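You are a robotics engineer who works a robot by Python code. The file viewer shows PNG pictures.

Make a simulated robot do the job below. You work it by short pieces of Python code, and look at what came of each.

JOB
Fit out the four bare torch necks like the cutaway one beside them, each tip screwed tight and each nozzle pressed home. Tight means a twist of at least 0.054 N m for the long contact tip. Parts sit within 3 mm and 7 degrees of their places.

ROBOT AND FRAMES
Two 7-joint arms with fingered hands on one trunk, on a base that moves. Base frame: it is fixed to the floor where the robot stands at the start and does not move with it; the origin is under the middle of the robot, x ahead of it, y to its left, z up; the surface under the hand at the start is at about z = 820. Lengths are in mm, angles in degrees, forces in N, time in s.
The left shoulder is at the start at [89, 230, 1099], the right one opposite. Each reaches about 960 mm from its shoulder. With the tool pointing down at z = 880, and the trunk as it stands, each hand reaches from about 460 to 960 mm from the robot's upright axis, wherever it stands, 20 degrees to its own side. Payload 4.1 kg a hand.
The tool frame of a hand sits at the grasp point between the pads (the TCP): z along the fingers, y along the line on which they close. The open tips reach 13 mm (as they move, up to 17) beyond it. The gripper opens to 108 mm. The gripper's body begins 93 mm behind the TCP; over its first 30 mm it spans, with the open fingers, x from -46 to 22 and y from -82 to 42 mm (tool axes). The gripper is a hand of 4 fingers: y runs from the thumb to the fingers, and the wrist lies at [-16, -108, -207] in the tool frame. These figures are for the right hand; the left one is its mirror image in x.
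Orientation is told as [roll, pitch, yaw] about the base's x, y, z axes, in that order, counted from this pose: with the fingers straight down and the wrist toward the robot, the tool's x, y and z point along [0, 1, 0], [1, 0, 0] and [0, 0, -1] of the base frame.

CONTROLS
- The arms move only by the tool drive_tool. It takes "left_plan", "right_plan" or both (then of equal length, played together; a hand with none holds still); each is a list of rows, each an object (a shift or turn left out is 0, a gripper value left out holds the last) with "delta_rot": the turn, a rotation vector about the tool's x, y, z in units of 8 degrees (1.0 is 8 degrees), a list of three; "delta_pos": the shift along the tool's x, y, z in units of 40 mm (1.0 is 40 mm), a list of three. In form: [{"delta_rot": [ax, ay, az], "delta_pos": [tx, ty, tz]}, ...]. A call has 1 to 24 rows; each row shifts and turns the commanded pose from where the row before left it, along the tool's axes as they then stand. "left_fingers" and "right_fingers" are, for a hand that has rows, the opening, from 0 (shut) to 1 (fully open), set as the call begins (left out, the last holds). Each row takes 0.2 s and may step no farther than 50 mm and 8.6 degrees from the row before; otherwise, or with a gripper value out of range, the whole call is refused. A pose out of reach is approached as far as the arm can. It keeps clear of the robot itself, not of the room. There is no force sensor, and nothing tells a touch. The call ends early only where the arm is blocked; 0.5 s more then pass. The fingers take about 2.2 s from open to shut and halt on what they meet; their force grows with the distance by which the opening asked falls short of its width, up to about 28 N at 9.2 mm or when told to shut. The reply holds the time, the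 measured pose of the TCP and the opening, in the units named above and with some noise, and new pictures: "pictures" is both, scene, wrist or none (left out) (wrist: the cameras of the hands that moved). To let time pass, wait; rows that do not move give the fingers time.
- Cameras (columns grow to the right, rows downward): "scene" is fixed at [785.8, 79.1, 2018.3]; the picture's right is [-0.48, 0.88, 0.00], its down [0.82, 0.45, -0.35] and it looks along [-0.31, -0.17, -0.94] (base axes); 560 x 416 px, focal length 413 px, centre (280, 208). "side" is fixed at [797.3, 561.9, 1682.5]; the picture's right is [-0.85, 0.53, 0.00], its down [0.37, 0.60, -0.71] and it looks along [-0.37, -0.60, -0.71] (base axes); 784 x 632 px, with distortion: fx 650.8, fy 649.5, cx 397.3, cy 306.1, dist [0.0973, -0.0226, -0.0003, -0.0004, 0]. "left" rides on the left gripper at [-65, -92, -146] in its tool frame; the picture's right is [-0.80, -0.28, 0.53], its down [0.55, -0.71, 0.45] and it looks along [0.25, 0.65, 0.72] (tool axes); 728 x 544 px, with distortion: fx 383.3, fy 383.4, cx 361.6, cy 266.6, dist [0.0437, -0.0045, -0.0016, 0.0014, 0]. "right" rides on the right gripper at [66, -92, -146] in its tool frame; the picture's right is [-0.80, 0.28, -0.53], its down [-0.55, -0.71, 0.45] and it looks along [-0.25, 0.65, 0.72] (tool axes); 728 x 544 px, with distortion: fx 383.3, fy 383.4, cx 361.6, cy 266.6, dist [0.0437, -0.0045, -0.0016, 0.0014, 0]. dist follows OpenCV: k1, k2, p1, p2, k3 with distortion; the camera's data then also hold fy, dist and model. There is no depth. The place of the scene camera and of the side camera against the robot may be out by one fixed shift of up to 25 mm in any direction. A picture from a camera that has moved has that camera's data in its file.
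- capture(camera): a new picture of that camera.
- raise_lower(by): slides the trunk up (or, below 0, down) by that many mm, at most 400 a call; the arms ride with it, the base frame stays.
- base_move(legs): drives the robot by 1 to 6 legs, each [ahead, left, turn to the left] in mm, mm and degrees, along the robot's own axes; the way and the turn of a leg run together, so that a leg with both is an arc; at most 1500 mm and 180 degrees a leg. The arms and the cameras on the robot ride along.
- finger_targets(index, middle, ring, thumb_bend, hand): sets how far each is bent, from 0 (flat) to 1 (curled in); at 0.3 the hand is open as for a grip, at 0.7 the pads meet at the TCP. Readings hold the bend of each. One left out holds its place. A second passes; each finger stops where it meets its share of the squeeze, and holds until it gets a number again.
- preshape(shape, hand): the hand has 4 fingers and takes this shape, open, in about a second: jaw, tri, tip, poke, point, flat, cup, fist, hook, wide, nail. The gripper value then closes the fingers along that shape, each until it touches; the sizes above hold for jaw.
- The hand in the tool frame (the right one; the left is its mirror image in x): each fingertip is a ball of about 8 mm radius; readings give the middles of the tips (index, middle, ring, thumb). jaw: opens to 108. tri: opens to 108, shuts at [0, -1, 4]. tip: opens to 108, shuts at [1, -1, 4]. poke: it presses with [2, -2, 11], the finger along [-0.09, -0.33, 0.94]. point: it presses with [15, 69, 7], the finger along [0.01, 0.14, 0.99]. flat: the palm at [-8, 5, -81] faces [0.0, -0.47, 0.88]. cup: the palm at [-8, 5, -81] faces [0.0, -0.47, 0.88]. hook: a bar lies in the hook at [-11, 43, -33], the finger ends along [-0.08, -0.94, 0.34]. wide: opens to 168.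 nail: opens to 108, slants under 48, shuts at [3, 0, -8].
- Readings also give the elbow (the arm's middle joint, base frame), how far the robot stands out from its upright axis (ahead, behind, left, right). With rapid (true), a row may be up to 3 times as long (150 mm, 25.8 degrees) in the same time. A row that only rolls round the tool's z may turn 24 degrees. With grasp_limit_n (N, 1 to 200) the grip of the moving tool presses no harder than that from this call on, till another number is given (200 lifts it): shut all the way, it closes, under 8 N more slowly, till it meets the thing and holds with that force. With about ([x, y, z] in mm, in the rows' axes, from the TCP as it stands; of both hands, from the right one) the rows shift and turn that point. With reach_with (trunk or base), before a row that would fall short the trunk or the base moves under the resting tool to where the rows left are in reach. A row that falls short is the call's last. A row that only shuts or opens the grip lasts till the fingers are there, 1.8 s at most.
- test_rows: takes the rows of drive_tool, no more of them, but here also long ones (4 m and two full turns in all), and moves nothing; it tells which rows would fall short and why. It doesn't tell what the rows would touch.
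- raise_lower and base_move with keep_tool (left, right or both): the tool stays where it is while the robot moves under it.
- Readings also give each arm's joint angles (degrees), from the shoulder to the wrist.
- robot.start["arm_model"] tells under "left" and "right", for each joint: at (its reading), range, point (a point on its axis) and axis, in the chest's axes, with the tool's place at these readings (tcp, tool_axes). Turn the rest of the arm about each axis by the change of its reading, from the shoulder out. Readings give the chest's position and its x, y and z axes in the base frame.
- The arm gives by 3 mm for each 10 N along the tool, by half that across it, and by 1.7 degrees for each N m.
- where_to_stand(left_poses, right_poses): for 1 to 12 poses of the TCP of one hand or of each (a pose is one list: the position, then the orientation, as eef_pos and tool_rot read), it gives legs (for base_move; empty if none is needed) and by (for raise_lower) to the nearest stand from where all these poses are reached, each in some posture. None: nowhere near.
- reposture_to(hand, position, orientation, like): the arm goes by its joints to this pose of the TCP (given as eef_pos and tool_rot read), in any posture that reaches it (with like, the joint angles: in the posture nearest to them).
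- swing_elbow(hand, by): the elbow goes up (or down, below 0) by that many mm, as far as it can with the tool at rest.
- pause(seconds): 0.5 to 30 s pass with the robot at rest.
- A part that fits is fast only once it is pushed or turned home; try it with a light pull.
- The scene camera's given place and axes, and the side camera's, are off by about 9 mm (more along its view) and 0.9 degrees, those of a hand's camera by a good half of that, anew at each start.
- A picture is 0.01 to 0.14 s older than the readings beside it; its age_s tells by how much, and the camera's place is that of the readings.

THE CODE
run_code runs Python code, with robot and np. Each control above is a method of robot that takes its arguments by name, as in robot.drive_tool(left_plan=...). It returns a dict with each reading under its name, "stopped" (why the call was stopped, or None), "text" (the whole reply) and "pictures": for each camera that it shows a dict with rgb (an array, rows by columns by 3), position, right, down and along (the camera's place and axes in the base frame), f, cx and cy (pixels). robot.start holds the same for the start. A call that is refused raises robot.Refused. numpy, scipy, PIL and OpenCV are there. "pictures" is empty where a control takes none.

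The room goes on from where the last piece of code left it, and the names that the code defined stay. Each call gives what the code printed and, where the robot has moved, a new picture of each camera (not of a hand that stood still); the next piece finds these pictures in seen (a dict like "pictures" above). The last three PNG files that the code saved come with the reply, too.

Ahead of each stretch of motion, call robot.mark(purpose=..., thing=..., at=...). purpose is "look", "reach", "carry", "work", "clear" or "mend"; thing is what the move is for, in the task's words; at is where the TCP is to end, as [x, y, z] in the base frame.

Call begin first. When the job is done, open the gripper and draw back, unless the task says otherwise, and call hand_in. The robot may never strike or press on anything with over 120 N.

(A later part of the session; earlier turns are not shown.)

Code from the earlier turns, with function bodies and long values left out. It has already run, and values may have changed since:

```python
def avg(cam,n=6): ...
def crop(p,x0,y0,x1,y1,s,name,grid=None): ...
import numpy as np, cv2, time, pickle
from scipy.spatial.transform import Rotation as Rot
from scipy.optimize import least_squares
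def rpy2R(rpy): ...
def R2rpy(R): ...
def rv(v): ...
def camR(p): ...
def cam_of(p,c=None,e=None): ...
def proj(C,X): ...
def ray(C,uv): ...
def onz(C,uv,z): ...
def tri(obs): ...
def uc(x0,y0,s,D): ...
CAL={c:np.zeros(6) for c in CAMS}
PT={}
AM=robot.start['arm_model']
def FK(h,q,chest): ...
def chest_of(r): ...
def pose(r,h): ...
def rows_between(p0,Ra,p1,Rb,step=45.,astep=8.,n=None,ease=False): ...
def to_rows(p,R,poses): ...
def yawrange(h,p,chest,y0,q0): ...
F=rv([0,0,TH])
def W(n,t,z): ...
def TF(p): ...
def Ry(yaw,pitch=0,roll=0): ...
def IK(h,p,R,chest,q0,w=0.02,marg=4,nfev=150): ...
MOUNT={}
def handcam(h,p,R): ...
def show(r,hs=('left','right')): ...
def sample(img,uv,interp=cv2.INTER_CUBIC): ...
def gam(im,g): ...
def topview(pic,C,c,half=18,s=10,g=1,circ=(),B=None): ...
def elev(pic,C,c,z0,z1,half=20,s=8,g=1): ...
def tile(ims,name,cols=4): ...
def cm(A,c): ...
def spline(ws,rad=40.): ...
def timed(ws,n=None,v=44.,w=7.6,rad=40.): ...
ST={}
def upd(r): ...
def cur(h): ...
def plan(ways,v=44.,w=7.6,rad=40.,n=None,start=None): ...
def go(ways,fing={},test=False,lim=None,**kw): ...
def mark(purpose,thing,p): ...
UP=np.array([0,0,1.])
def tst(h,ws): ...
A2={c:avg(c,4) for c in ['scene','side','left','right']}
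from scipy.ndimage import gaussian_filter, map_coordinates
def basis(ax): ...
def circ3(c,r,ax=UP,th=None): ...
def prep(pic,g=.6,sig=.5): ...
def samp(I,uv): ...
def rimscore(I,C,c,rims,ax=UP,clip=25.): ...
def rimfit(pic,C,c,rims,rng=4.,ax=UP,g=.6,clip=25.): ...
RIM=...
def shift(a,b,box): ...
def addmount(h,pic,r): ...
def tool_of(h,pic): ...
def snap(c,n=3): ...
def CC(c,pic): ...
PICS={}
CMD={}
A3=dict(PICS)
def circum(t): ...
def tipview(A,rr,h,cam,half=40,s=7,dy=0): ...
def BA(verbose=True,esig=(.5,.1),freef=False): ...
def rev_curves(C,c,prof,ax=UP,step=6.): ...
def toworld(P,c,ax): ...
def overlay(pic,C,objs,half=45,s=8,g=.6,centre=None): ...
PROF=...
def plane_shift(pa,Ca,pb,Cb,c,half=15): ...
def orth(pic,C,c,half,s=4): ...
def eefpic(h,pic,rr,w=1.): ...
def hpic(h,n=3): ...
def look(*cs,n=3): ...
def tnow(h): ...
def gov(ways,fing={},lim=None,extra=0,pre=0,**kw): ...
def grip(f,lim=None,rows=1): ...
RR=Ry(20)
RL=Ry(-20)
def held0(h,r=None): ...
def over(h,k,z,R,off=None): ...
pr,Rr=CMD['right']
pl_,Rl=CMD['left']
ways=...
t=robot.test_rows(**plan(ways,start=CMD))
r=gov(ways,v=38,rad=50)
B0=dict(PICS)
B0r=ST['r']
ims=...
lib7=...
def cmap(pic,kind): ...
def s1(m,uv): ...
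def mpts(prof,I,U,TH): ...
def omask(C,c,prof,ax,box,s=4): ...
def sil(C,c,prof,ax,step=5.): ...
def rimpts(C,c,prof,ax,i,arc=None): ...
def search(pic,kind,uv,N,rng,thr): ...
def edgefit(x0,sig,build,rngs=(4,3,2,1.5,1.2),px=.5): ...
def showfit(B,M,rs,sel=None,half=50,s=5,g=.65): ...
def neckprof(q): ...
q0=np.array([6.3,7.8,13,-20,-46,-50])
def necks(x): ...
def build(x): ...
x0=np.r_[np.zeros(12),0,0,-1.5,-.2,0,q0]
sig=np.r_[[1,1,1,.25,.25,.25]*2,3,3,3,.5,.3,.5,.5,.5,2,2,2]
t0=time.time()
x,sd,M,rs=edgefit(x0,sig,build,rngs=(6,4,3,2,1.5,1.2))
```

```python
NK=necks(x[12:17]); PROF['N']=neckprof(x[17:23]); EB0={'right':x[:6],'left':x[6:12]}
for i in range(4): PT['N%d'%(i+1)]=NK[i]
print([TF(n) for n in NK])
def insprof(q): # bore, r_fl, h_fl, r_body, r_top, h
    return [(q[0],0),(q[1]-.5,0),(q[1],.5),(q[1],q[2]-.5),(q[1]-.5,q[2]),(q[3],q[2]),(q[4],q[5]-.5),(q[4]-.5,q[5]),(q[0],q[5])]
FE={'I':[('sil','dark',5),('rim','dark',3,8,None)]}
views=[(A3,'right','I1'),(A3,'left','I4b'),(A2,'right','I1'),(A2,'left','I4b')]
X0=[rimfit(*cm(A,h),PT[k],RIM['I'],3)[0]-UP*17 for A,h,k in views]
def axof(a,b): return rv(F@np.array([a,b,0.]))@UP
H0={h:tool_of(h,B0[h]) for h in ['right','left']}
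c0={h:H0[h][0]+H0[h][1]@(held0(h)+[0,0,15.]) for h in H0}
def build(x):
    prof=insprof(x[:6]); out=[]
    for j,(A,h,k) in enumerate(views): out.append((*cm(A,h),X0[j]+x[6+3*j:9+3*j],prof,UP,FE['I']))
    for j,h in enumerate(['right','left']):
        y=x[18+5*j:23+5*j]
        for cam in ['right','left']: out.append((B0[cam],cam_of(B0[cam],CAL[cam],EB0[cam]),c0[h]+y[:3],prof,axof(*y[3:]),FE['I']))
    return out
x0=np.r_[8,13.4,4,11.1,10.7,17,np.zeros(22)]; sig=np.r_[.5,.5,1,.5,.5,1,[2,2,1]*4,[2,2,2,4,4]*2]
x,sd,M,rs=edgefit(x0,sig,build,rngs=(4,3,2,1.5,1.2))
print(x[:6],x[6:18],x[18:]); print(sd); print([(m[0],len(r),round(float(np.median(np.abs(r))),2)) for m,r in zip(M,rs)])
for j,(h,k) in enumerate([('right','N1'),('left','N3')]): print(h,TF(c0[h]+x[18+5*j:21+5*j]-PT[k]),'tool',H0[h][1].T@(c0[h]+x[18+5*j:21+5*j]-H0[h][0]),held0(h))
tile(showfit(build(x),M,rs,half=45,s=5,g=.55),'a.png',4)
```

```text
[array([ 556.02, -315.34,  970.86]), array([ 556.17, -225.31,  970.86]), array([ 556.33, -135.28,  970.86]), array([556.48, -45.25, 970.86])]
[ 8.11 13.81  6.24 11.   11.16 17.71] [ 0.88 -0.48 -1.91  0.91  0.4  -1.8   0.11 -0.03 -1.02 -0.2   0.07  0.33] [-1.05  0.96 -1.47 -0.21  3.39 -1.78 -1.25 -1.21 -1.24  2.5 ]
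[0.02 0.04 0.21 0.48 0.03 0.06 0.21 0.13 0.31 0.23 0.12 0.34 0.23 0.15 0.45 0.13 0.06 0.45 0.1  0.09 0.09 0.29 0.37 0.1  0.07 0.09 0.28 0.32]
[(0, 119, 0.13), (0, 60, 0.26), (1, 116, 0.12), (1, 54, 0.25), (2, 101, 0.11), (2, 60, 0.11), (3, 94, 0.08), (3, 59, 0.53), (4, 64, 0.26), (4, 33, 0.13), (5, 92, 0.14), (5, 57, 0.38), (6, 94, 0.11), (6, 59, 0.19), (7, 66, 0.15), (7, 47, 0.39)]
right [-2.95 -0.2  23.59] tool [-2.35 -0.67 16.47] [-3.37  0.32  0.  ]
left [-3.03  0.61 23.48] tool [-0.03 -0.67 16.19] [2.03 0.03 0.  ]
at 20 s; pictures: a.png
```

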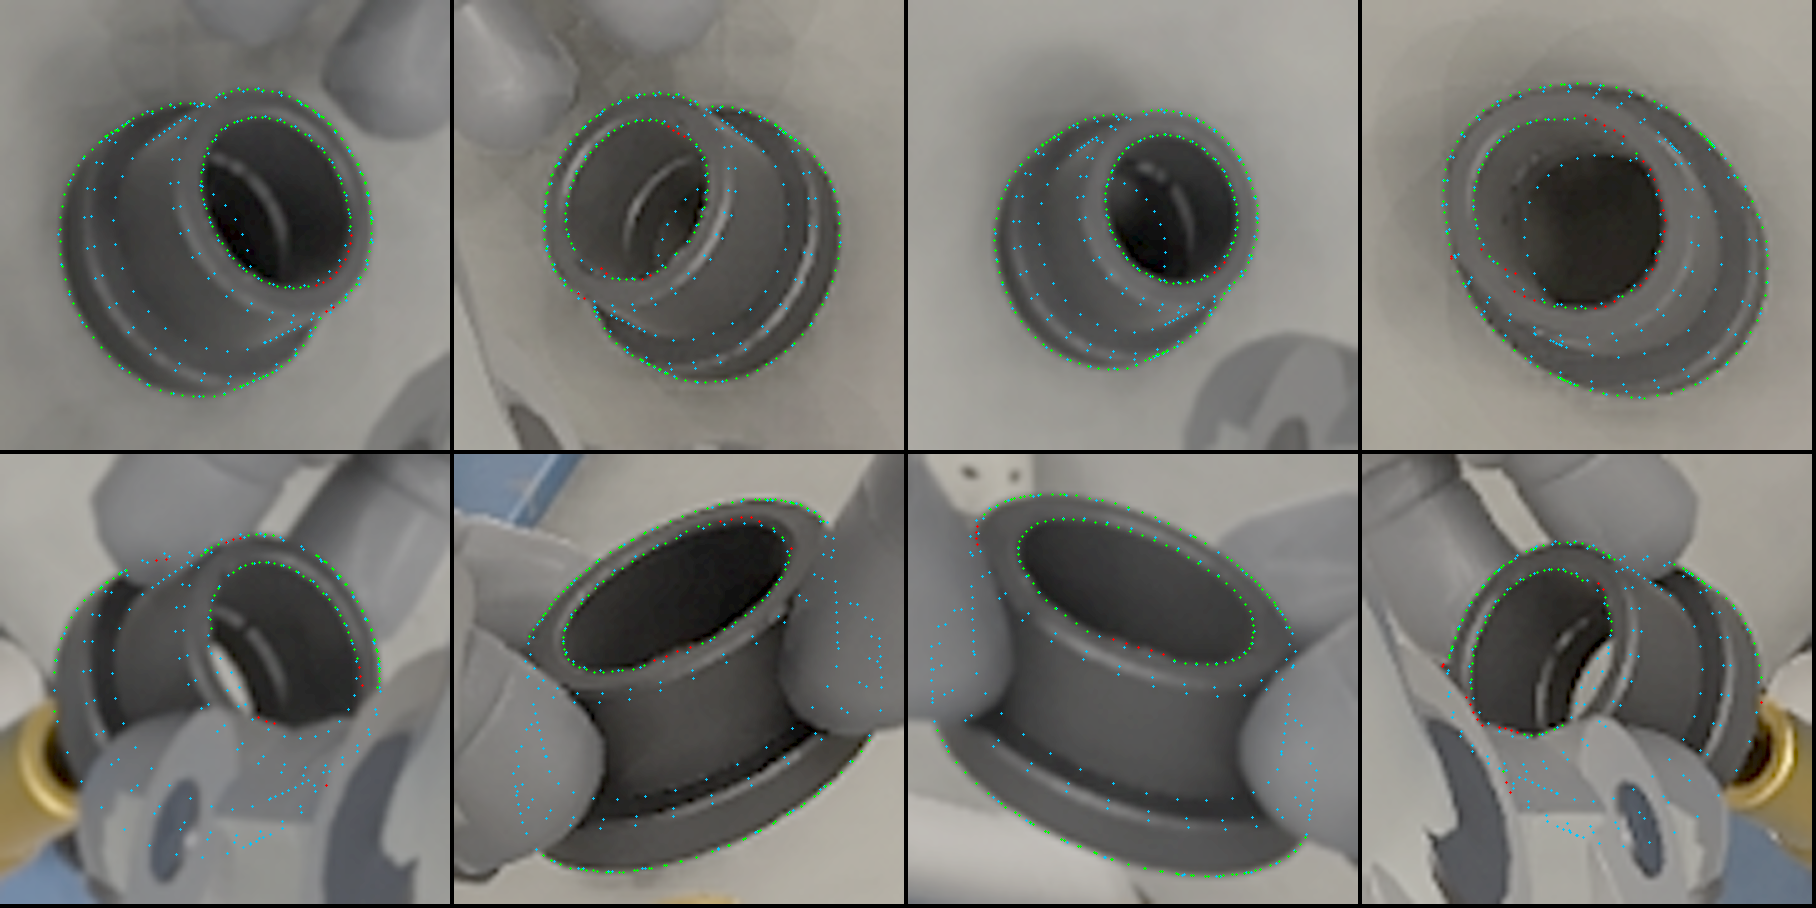

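```python
PROF['I']=insprof([8.11,13.8,5.5,11.15,11.15,17.7])
lib8=r'''
def axof(a,b): return rv(F@np.array([a,b,0.]))@UP
def tilt_of(ax): v=TF(np.cross(UP,ax)); return np.degrees(v[:2])
STACK={1:[],2:[],3:[],4:[]}     # mounted parts: (kind, offset from the neck top, axis)
HELD={}                          # hand -> dict(kind, c, ax) in the tool frame
def neck_feats(i,cover=None):
    ks=[s[0] for s in STACK[i]]
    if 'Z' in ks: return [('sil','brass',8,-53,-50)]
    zmin=-4. if 'D' in ks else -19. if 'R' in ks else -26. if 'I' in ks else -99
    f=[('sil','brass',8,zmin,1.)] if not('D' in ks) else []
    if zmin>-99: f.append(('sil','brass',8,-53,-50))
    return f
def measure(hands,cams=('right','left'),n=3,name='a.png',sig=(1.5,3.),rngs=(5,3,2,1.5,1.2),new=True,show=True,half=48):
    if new: look(*cams,n=n)
    P={c:PICS[c] for c in cams}; nc=len(cams)
    T0={h:tool_of(h,P[h] if h in P else hpic(h,1)) for h in hands}
    def statics(x):
        out=[]
        for j,c in enumerate(cams):
            C=cam_of(P[c],CAL[c],x[6*j:6*j+6])
            for i in range(1,5):
                N_=PT['N%d'%i]; uv=proj(C,N_-UP*20)
                if not(-40<uv[0]<P[c]['rgb'].shape[1]+40 and -40<uv[1]<P[c]['rgb'].shape[0]+40): continue
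                out.append((P[c],C,N_,PROF['N'],UP,neck_feats(i)))
                ks=[s[0] for s in STACK[i]]
                for kind,off,ax in STACK[i]:
                    f=static_feats(kind,ks)
                    if f: out.append((P[c],C,N_+off,PROF[kind],ax,f))
        return out
    x0=np.concatenate([ECAM.get(c,np.zeros(6)) for c in cams]); sg=np.concatenate([[.8,.8,.8,.12,.12,.12] if c in('left','right') else [1,1,1,.05,.05,.05] for c in cams])
    xe,sde,M,rs=edgefit(x0,sg,statics,rngs=(5,3,1.5,1.2))
    Cs={c:cam_of(P[c],CAL[c],xe[6*j:6*j+6]) for j,c in enumerate(cams)}
    TT={}
    for j,c in enumerate(cams):
        e=xe[6*j:6*j+6]; npt=sum(len(r) for m,r in zip(M,rs) if statics(xe)[m[0]][0] is P[c]) if False else 0
        if c in('left','right'):
            q=dict(P[c]); q['position']=P[c]['position']+e[:3]; q['right'],q['down'],q['along']=(rv(e[3:])@camR(P[c])).T; TT[c]=tool_of(c,q)
            print(c,'cam fix',TF(e[:3]),TF(e[3:]),'sd',sde[6*j:6*j+3],'true-cmd',TF(TT[c][0]-CMD[c][0]))
    print('static pts',sum(len(r) for r in rs),'med %.2f'%np.median(np.abs(np.concatenate(rs))))
    LAST.update(P=P,Cs=Cs,TT=TT,st=(statics(xe),M,rs),xe=xe)
    out={}; ims=[]
    for h in hands:
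        p,R=TT.get(h,T0[h]); H=HELD[h]; c0=p+R@H['c']; a0=tilt_of(R@H['ax']); prof=PROF[H['kind']]; piv=H.get('piv',0.)
        def bd(y):
            ax=axof(*(a0+y[3:])); c=c0+y[:3]+piv*(axof(*a0)-ax)
            return [(P[c_],Cs[c_],c,prof,ax,FE[H['kind']]) for c_ in cams]
        y,sd,M,rs=edgefit(np.zeros(5),[sig[0]]*3+[sig[1]]*2,bd,rngs=rngs)
        B=bd(y); c,ax=B[0][2],B[0][4]; out[h]=(c,ax)
        k=min(range(1,5),key=lambda i:np.linalg.norm((PT['N%d'%i]-c)[:2]))
        print(h,H['kind'],'vs N%d'%k,TF(c-PT['N%d'%k]),'tilt',tilt_of(ax),'moved in hand',R.T@(c-c0),y[3:],'sd',sd,'pts',[(m[0],len(r)) for m,r in zip(M,rs)])
        H['c']=R.T@(c-p); H['ax']=R.T@ax; H['now']=(c,ax)
        ims+=showfit(B,M,rs,half=half,s=int(round(430/2/half)),g=.6)
    if show and ims: tile(ims,name,4)
    return out
def static_feats(kind,ks): return []
def aim(h,k,z,up=True,dxy=(0,0)):
    """commanded pose that puts the held part's base on neck k's axis, z above its top"""
    c,ax=HELD[h]['now']; p,R=CMD[h]
    Q=Rot.align_vectors([UP],[ax])[0].as_matrix() if up else np.eye(3)
    return (PT['N%d'%k]+UP*z+W(dxy[0],dxy[1],0)+Q@(p-c),Q@R)
ECAM={}; LAST={}
'''
open('lib8.py','w').write(lib8); exec(lib8)
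for j,h in enumerate(['right','left']):
    y=x[18+5*j:23+5*j]; p,R=H0[h]; HELD[h]=dict(kind='I',c=R.T@(c0[h]+y[:3]-p),ax=R.T@axof(*y[3:]),piv=11.)
PICS.update(B0)
t0=time.time(); o=measure(['right','left'],new=False); print(time.time()-t0)
ways={h:[aim(h,k,12),aim(h,k,-11)] for h,k in [('right',1),('left',3)]}
mark('carry','black insulators',ways['right'][-1][0]-UP*34)
r=gov(ways,v=9,rad=6)
o=measure(['right','left'])
```

```text
right cam fix [-0.4   0.34  0.18] [-0.04 -0.09  0.04] sd [0.22 0.15 0.15] true-cmd [-1.79 -0.11  0.29]
left cam fix [ 0.58 -0.37 -0.2 ] [-0.21 -0.05  0.02] sd [0.2  0.15 0.11] true-cmd [-1.68  1.25 -0.67]
static pts 1055 med 0.14
right I vs N1 [-2.97 -0.2  23.6 ] tilt [-0.25  3.51] moved in hand [-0.31  0.01  0.36] [0.01 0.21] sd [0.06 0.07 0.08 0.27 0.36] pts [(0, 62), (0, 33), (1, 91), (1, 56)]
left I vs N3 [-3.04  0.56 23.53] tilt [-1.28  2.58] moved in hand [ 0.57 -0.97 -0.26] [0.16 0.13] sd [0.07 0.05 0.07 0.26 0.3 ] pts [(0, 99), (0, 59), (1, 65), (1, 47)]
4.184500694274902
right at [ 555.84 -311.24  977.07] [-0.71 -3.17 19.91] err [-0.63  1.36  0.6 ] w 11.8 t 21.5
left at [ 556.24 -138.36  976.12] [  2.39  -2.28 -20.04] err [-2.24 -0.38 -0.4 ] w 15.0 t 21.5
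right cam fix [-0.51 -0.73  0.07] [-0.14  0.04 -0.02] sd [0.23 0.17 0.16] true-cmd [-1.24  0.26  0.66]
left cam fix [ 0.89  0.45 -0.34] [-0.17  0.07 -0.03] sd [0.17 0.13 0.12] true-cmd [-1.49 -0.39 -0.97]
static pts 903 med 0.14
right I vs N1 [  0.08   0.51 -10.36] tilt [ 0.8  -0.05] moved in hand [ 0.27 -0.27 -0.19] [ 0.86 -0.49] sd [0.06 0.07 0.07 0.25 0.32] pts [(0, 66), (0, 30), (1, 85), (1, 52)]
left I vs N3 [  0.29  -1.1  -11.02] tilt [ 3.27 -4.24] moved in hand [ 0.6  -0.01 -0.21] [ 3.3  -4.43] sd [0.09 0.04 0.07 0.31 0.43] pts [(0, 67), (0, 42), (1, 60), (1, 48)]
at 21 s; pictures: scene, right, left, side, a.png
```

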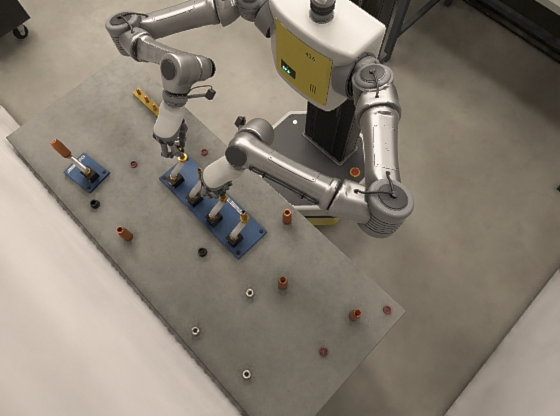

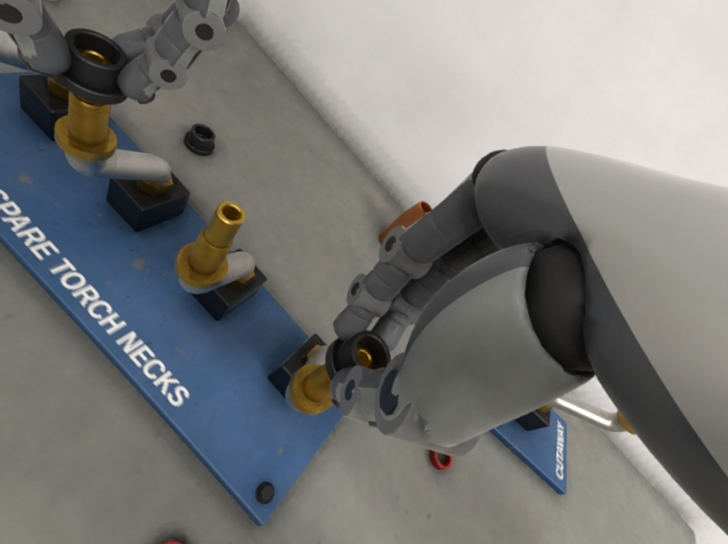

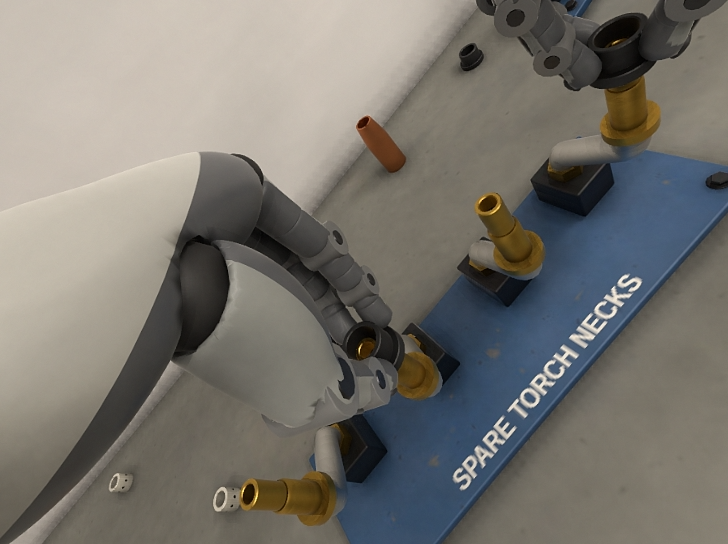

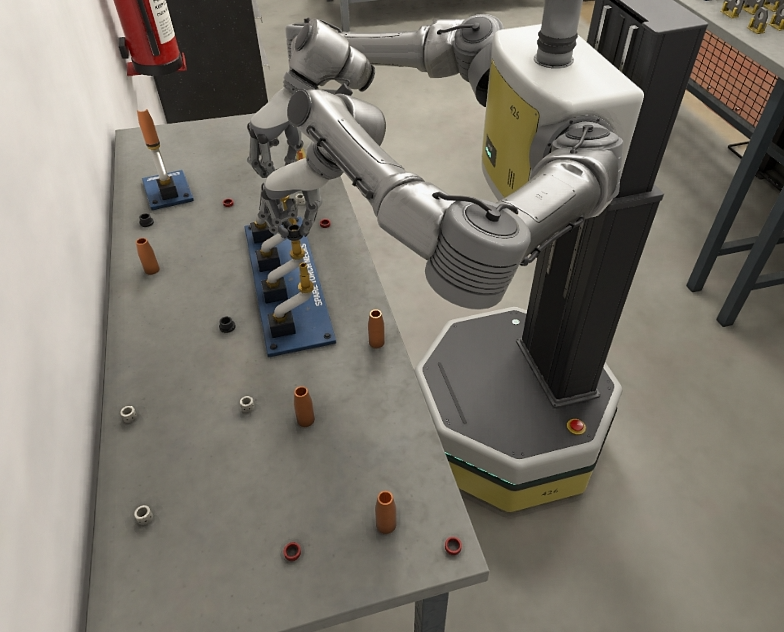

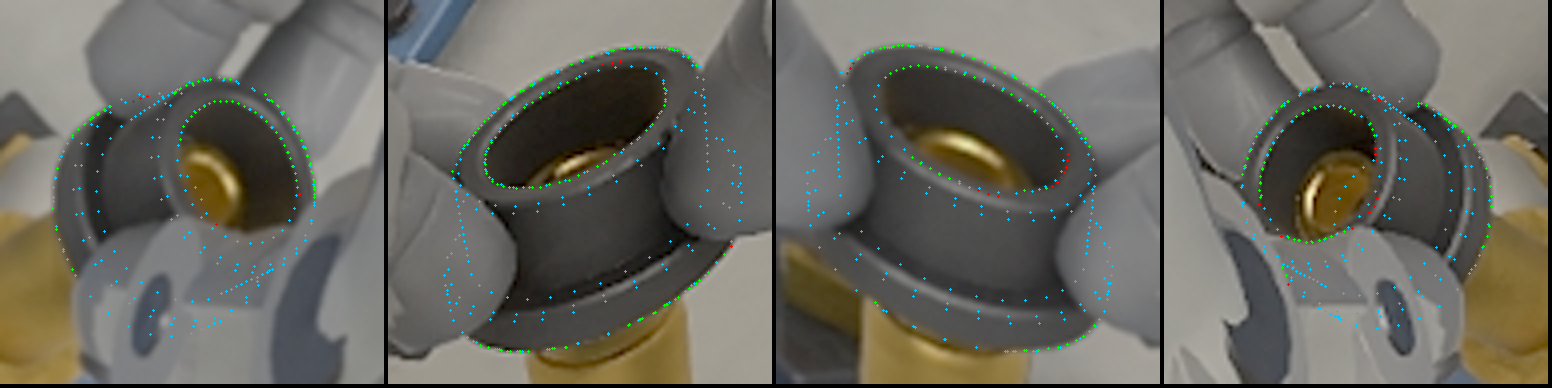

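```python
def blink(a,b,box,s=5):
    A=gam(crop(a,*box,s,None),.55); B=gam(crop(b,*box,s,None),.55)
    D=np.stack([A.mean(2),B.mean(2),B.mean(2)],-1).astype(np.uint8); return [A,B,D]
tile(blink(B0['left'],PICS['left'],(330,300,420,390))+blink(B0['right'],PICS['right'],(315,305,405,395)),'a.png',3)
print(ST['r']['left_fingertips'],B0r['left_fingertips'])
```

```text
[[-9.3, 11.5, 4.2], [8.7, 15.4, 3.7], [26.5, -4.4, -71.4], [0.9, -18.0, 2.5]] [[-10.1, 12.0, 4.0], [9.6, 15.3, 4.0], [26.5, -4.4, -71.4], [0.0, -16.9, 2.8]]
at 21 s; pictures: a.png
```

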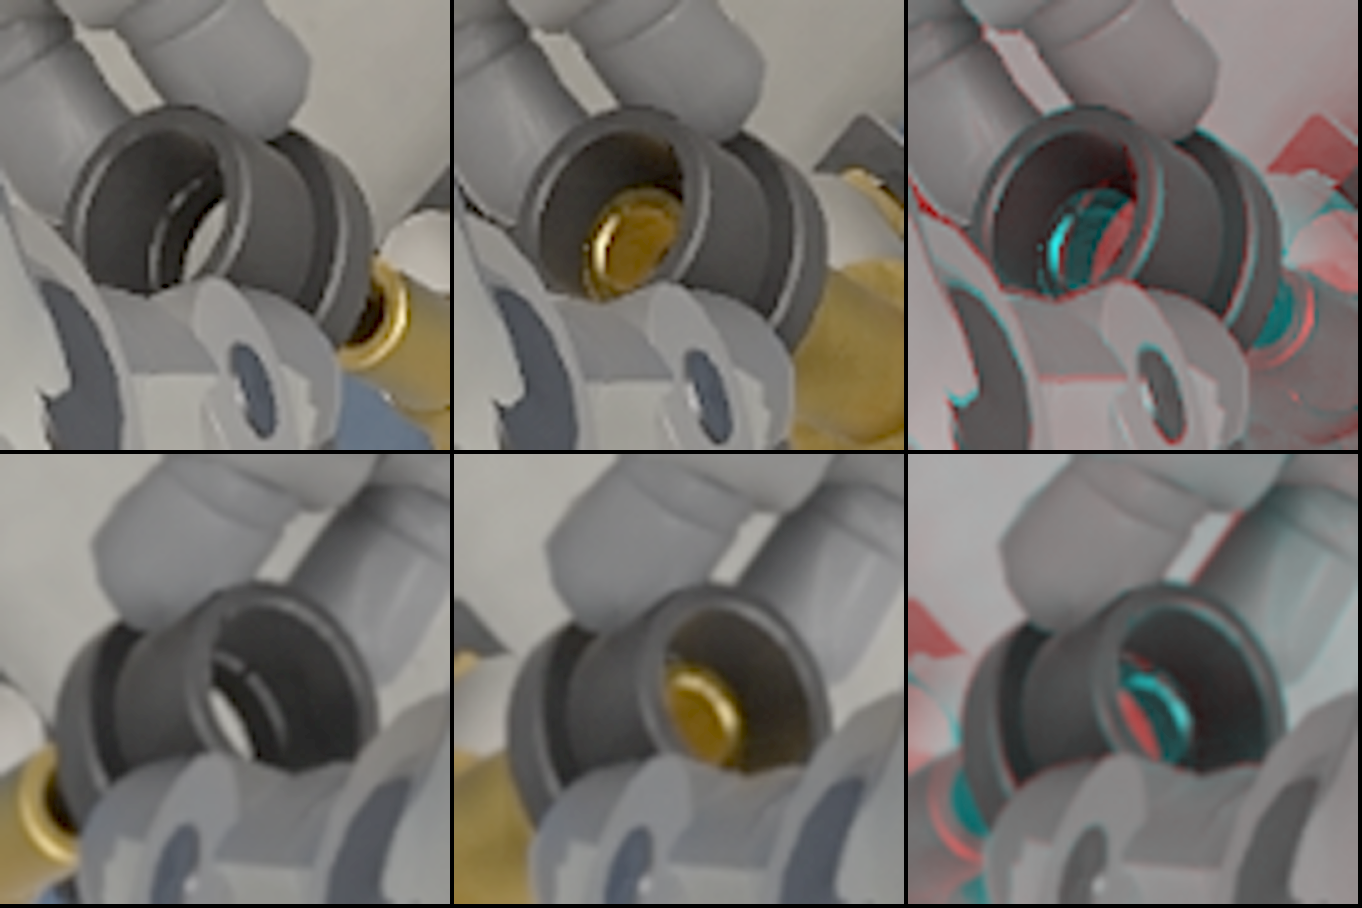

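```python
B1=dict(PICS)
PICS.update(B0); o=measure(['left'],new=False,show=False,rngs=(8,5,3,2,1.5,1.2)); 
PICS.update(B1); o=measure(['left'],new=False,sig=(.5,1.5),rngs=(2,1.5,1.2,1.),half=40)
```

```text
right cam fix [-0.4   0.34  0.18] [-0.04 -0.09  0.04] sd [0.22 0.15 0.15] true-cmd [-3.74 -0.23 34.82]
left cam fix [ 0.58 -0.37 -0.2 ] [-0.21 -0.05  0.02] sd [0.2  0.15 0.11] true-cmd [-3.97  2.18 33.8 ]
static pts 1055 med 0.14
left I vs N3 [-3.03  0.56 23.54] tilt [-1.22  2.49] moved in hand [-0.59  0.02  0.2 ] [-3.23  4.34] sd [0.07 0.05 0.07 0.26 0.3 ] pts [(0, 98), (0, 59), (1, 65), (1, 47)]
right cam fix [-0.51 -0.73  0.07] [-0.14  0.04 -0.02] sd [0.23 0.17 0.16] true-cmd [-1.24  0.26  0.66]
left cam fix [ 0.89  0.45 -0.34] [-0.17  0.07 -0.03] sd [0.17 0.13 0.12] true-cmd [-1.49 -0.39 -0.97]
static pts 903 med 0.14
left I vs N3 [ -0.16  -1.18 -11.09] tilt [ 2.34 -0.79] moved in hand [ 0.36 -0.42 -0.15] [ 2.3  -0.89] sd [0.08 0.04 0.07 0.29 0.47] pts [(0, 68), (0, 45), (1, 68), (1, 42)]
at 21 s; pictures: a.png
```

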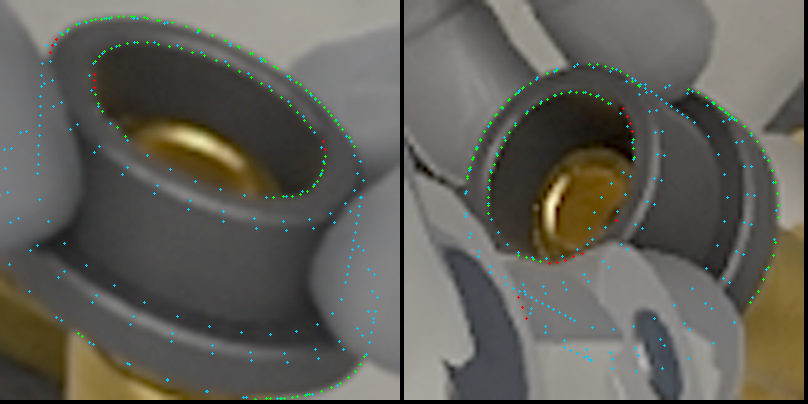

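```python
ways={h:[aim(h,k,-14),aim(h,k,-44.6)] for h,k in [('right',1),('left',3)]}
r=gov(ways,v=5,rad=2)
o=measure(['right','left'],sig=(.6,1.5),rngs=(3,2,1.5,1.2))
```

```text
right at [ 555.6  -313.07  942.16] [-1.3  -3.28 19.89] err [-0.81 -0.18 -0.04] w 13.6 t 23.8
left at [ 557.13 -135.52  941.36] [ -0.12  -2.11 -20.09] err [-1.74  0.59 -1.67] w 16.4 t 23.8
right cam fix [-0.08  0.16 -0.16] [0.02 0.03 0.04] sd [0.16 0.14 0.15] true-cmd [-0.93  0.1  -0.26]
left cam fix [ 0.21 -1.31  0.16] [-0.07  0.01  0.08] sd [0.14 0.09 0.12] true-cmd [-1.59 -0.74 -1.57]
static pts 857 med 0.14
right I vs N1 [  0.54  -0.26 -45.61] tilt [-0.91 -2.8 ] moved in hand [-0.24  0.03  0.08] [-1.35 -2.45] sd [0.08 0.11 0.14 0.52 0.5 ] pts [(0, 37), (0, 13), (1, 61), (1, 17)]
left I vs N3 [  0.07   0.15 -45.36] tilt [ 2.76 -2.01] moved in hand [0.46 0.04 0.14] [ 2.62 -2.17] sd [0.11 0.07 0.13 0.36 0.55] pts [(0, 62), (0, 15), (1, 36), (1, 16)]
at 24 s; pictures: scene, right, left, side, a.png
```

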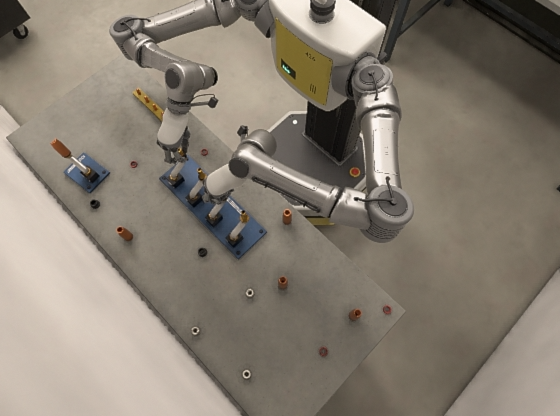

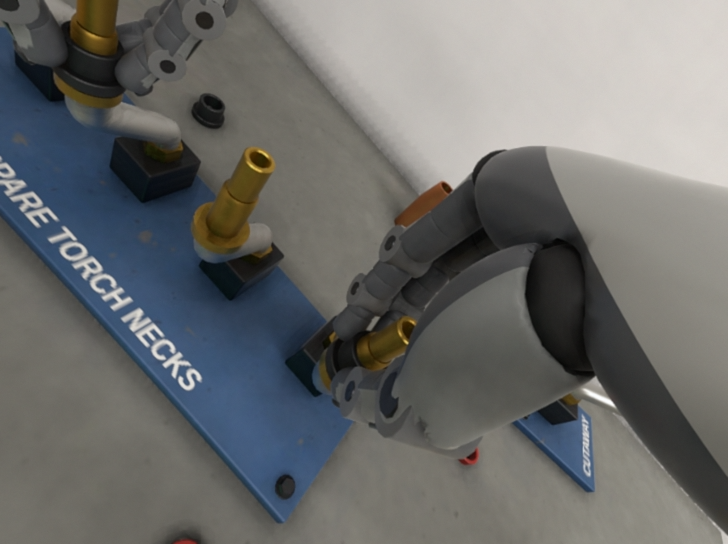

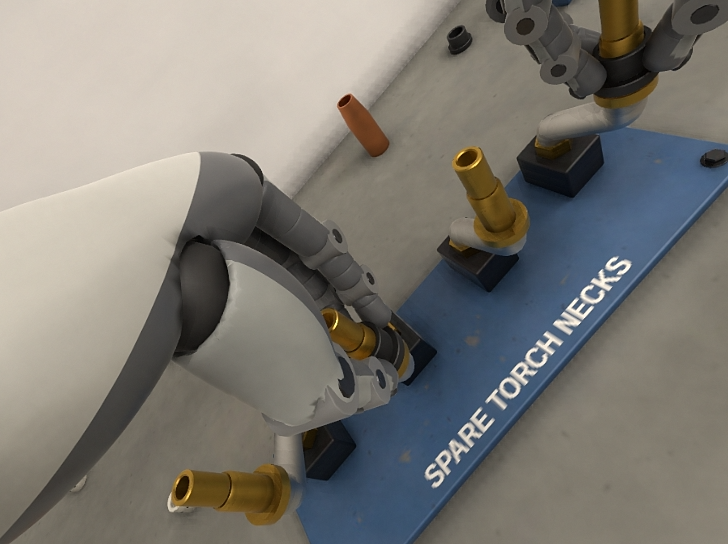

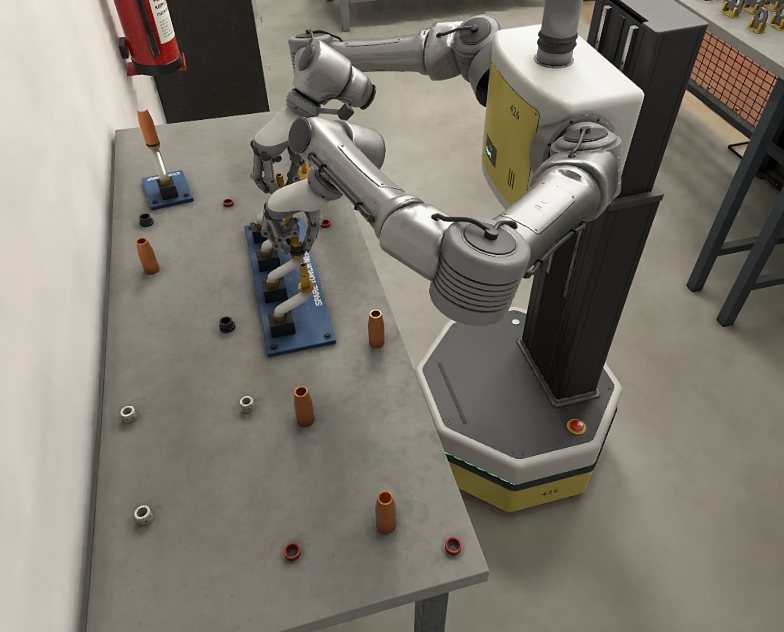

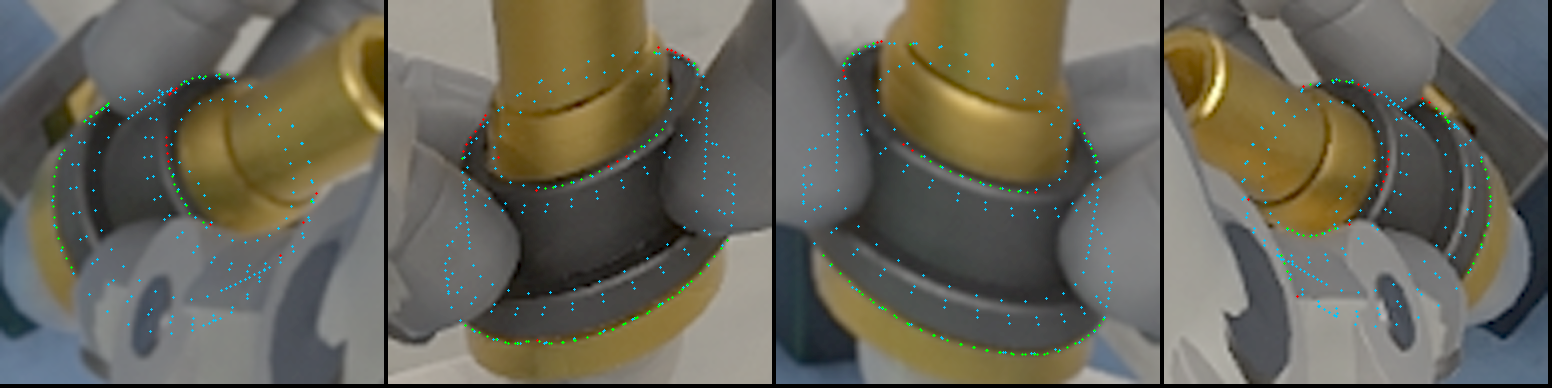

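```python
ZT=820.3
STACK[1].append(('I',-UP*45.5,UP)); STACK[3].append(('I',-UP*45.5,UP))
def static_feats(kind,ks):
    return []
def at(k,z): return np.r_[PT[k][:2],z]
def release_and(ways,f,lift=1003.,pre=2,**kw):
    w2={h:[(np.r_[CMD[h][0][:2],max(lift,CMD[h][0][2]+25)+25],CMD[h][1])]+ws for h,ws in ways.items()}
    return w2
mark('clear','black insulators',CMD['right'][0]+UP*65)
grip({'left':.33,'right':.33})
RR=Ry(0); RL=Ry(15)
ways=release_and({'right':[(at('I2',1000)+W(-40,10,0),RR),(at('I2',915),RR),(at('I2',875),RR)],'left':[(at('I3',1010),RL),(at('I3',875),RL)]},.33)
t=robot.test_rows(**plan(ways,start=CMD)); print(t['text'].split('\n')[0])
mark('reach','black insulators',at('I2',836))
r=gov(ways,v=38,rad=28,extra=1)
def findpart(h,k,kind,guess=None,half=45,rngs=(9,6,4,2.5,1.5,1.2),new=True,zb=None):
    if new: look(h)
    pic=PICS[h]; C=CC(h,pic); c0=at(k,ZT if zb is None else zb) if guess is None else guess
    bd=lambda y:[(pic,C,c0+np.r_[y,0],PROF[kind],UP,FE[kind])]
    y,sd,M,rs=edgefit(np.zeros(2),[5,5],bd,rngs=rngs); c=c0+np.r_[y,0]; p,R=tool_of(h,pic)
    rr=np.concatenate(rs) if rs else np.zeros(1)
    print(h,k,TF(c),'vs map',TF(c-c0),'in tool',R.T@(c-p),'pts',len(rr),'med %.2f'%np.median(np.abs(rr)))
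    return c,showfit(bd(y),M,rs,half=half,s=4)[0]
FP={h:findpart(h,k,'I') for h,k in [('right','I2'),('left','I3')]}
tile([v[1] for v in FP.values()],'a.png')
```

```text
left w 36.1 tips [[-10.5, 24.4, 4.3], [9.5, 24.7, 3.7], [26.7, -7.2, -61.2], [2.2, -26.9, 2.6]] circum (array([-0.13, -0.25]), np.float64(26.747213887248382)) err [-1.64  0.28 -1.5 ] t 25.3 None
right w 34.9 tips [[9.0, 25.0, 5.4], [-8.4, 25.7, 5.0], [-27.4, -8.3, -59.7], [-1.7, -25.5, 2.2]] circum (array([-0.69,  0.67]), np.float64(26.18954384513707)) err [-0.53 -0.43  0.09] t 25.3 None
every row is in reach
right at [ 834.71 -438.2   873.9 ] [ 0.39  0.12 -0.25] err [ 0.49  0.18 -1.1 ] w 35.1 t 28.5
left at [699.56 -87.31 875.17] [ 0.18 -0.29 14.97] err [-1.26 -0.87  0.17] w 36.4 t 28.5
right I2 [ 835.22 -437.7   820.3 ] vs map [1.   0.68 0.  ] in tool [ 0.15  0.62 53.6 ] pts 159 med 0.20
left I3 [701.14 -87.28 820.3 ] vs map [ 0.32 -0.83  0.  ] in tool [-0.54  1.25 54.88] pts 160 med 0.16
at 29 s; pictures: scene, right, left, side, a.png
```

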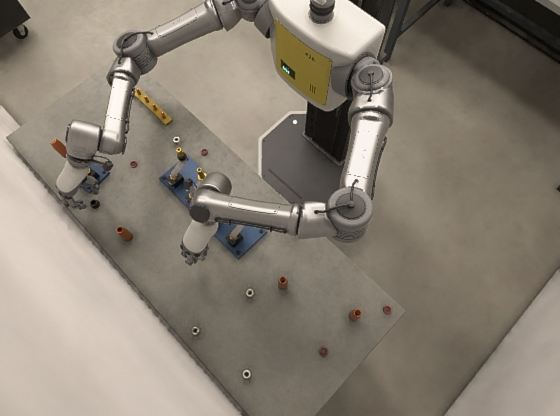

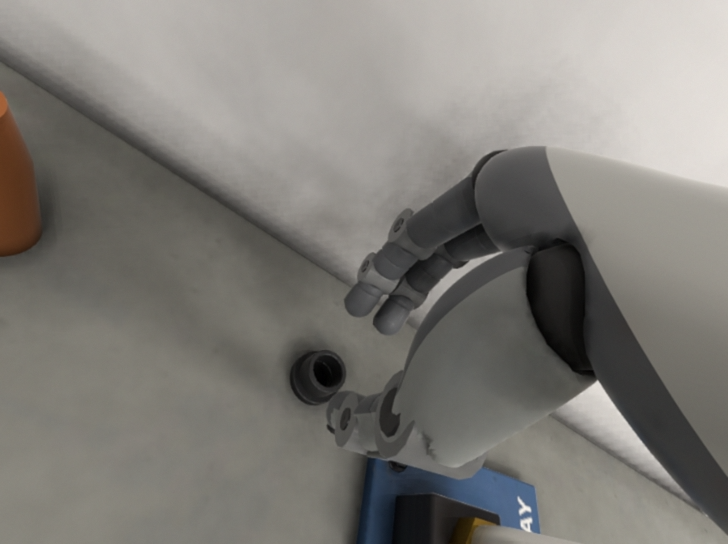

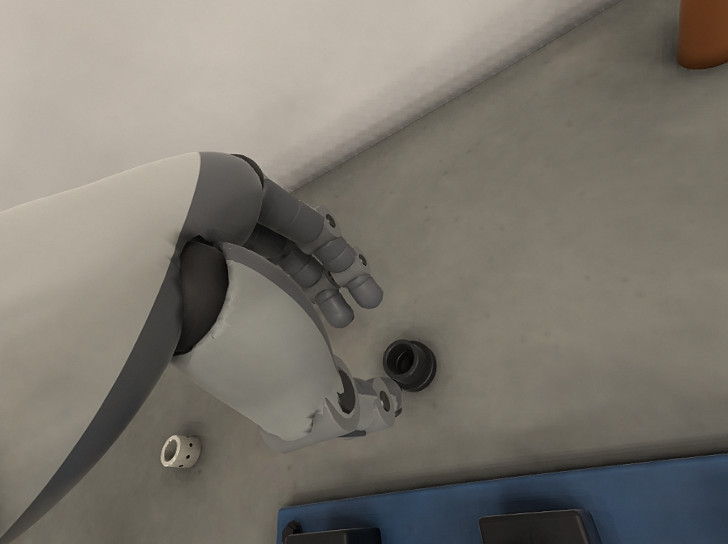

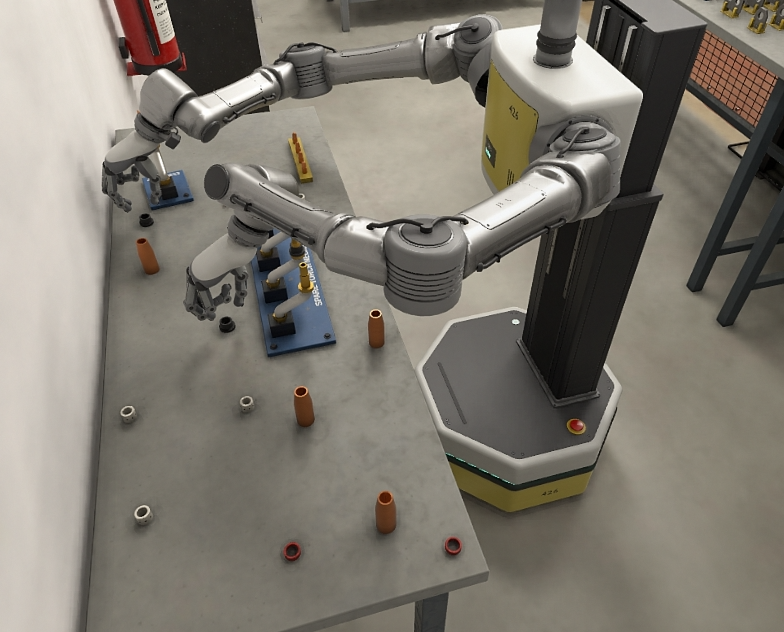

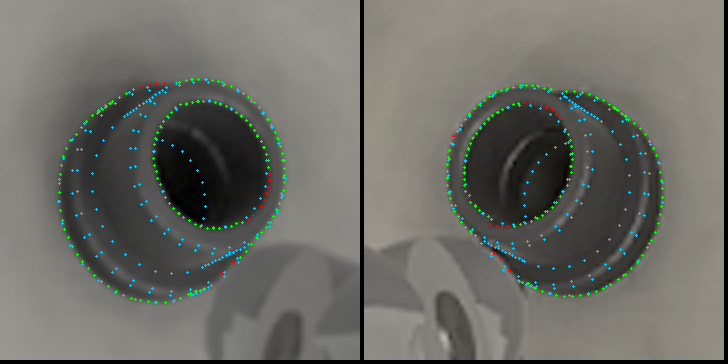

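```python
def FKall(h,q,chest):
    m=AM[h]; R=np.eye(3); t=np.zeros(3); pts=[]; axs=[]
    for i in range(7):
        a=np.array(m['axis'][i]);a=a/np.linalg.norm(a); p=np.array(m['point'][i]); pts.append(R@p+t); axs.append(R@a)
        Ri=rv(a*(q[i]-m['at'][i])); t=t+R@(p-Ri@p); R=R@Ri
    cp,cR=chest
    return [cp+cR@p for p in pts],[cR@a for a in axs]
def armview(pic,cam,rr,h,box,s=3):
    C=CC(cam,pic); pts,axs=FKall(h,rr[h+'_joint angles'],chest_of(rr)); im=crop(pic,*box,s,None)
    def P(X): u=proj(C,X); return (int((u[0]-box[0]+.5)*s),int((u[1]-box[1]+.5)*s))
    for i in range(3,7):
        for k in (-100,-50,0,50,100): cv2.circle(im,P(pts[i]+k*axs[i]),4 if k==0 else 2,[(255,0,0),(0,255,0),(0,255,255),(255,0,255)][i-3],-1)
        cv2.line(im,P(pts[i]),P(pts[i]+100*axs[i]),[(255,0,0),(0,255,0),(0,255,255),(255,0,255)][i-3],1)
        print(h,i+1,TF(pts[i]),TF(axs[i]))
    p,R=pose(rr,h); cv2.circle(im,P(p+R@MOUNT[h][0]),4,(255,255,0),-1)
    return im
look('side','scene',n=2)
tile([armview(PICS['side'],'side',ST['r'],'left',(170,140,480,340)),armview(PICS['scene'],'scene',ST['r'],'left',(160,150,346,270),5),armview(B0['side'],'side',B0r,'left',(230,10,540,310)),armview(PICS['side'],'side',ST['r'],'right',(90,30,400,230))],'a.png',2)
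```

```text
left 4 [ 420.51  185.61 1133.61] [ 0.07  0.1  -0.99]
left 5 [ 505.64  115.45 1132.4 ] [-0.56  0.83  0.05]
left 6 [ 586.37  -98.45 1083.79] [0.68 0.43 0.59]
left 7 [ 618.6   -89.86 1040.03] [-0.59 -0.16  0.79]
left 4 [ 420.51  185.61 1133.61] [ 0.07  0.1  -0.99]
left 5 [ 505.64  115.45 1132.4 ] [-0.56  0.83  0.05]
left 6 [ 586.37  -98.45 1083.79] [0.68 0.43 0.59]
left 7 [ 618.6   -89.86 1040.03] [-0.59 -0.16  0.79]
left 4 [ 366.18  239.04 1195.46] [ 0.35 -0.01 -0.93]
left 5 [ 429.21  151.97 1220.3 ] [-0.34  0.93 -0.14]
left 6 [ 452.66  -80.58 1219.28] [0.8  0.36 0.49]
left 7 [ 484.35  -91.96 1175.76] [-0.58  0.21  0.79]
right 4 [ 439.41 -634.05 1016.34] [ 0.08 -0.25  0.96]
right 5 [ 533.32 -576.69 1023.49] [0.67 0.73 0.14]
right 6 [ 722.95 -454.32 1083.99] [ 0.61 -0.64  0.46]
right 7 [ 756.14 -454.24 1040.03] [ 0.6  0.  -0.8]
at 29 s; pictures: a.png
```

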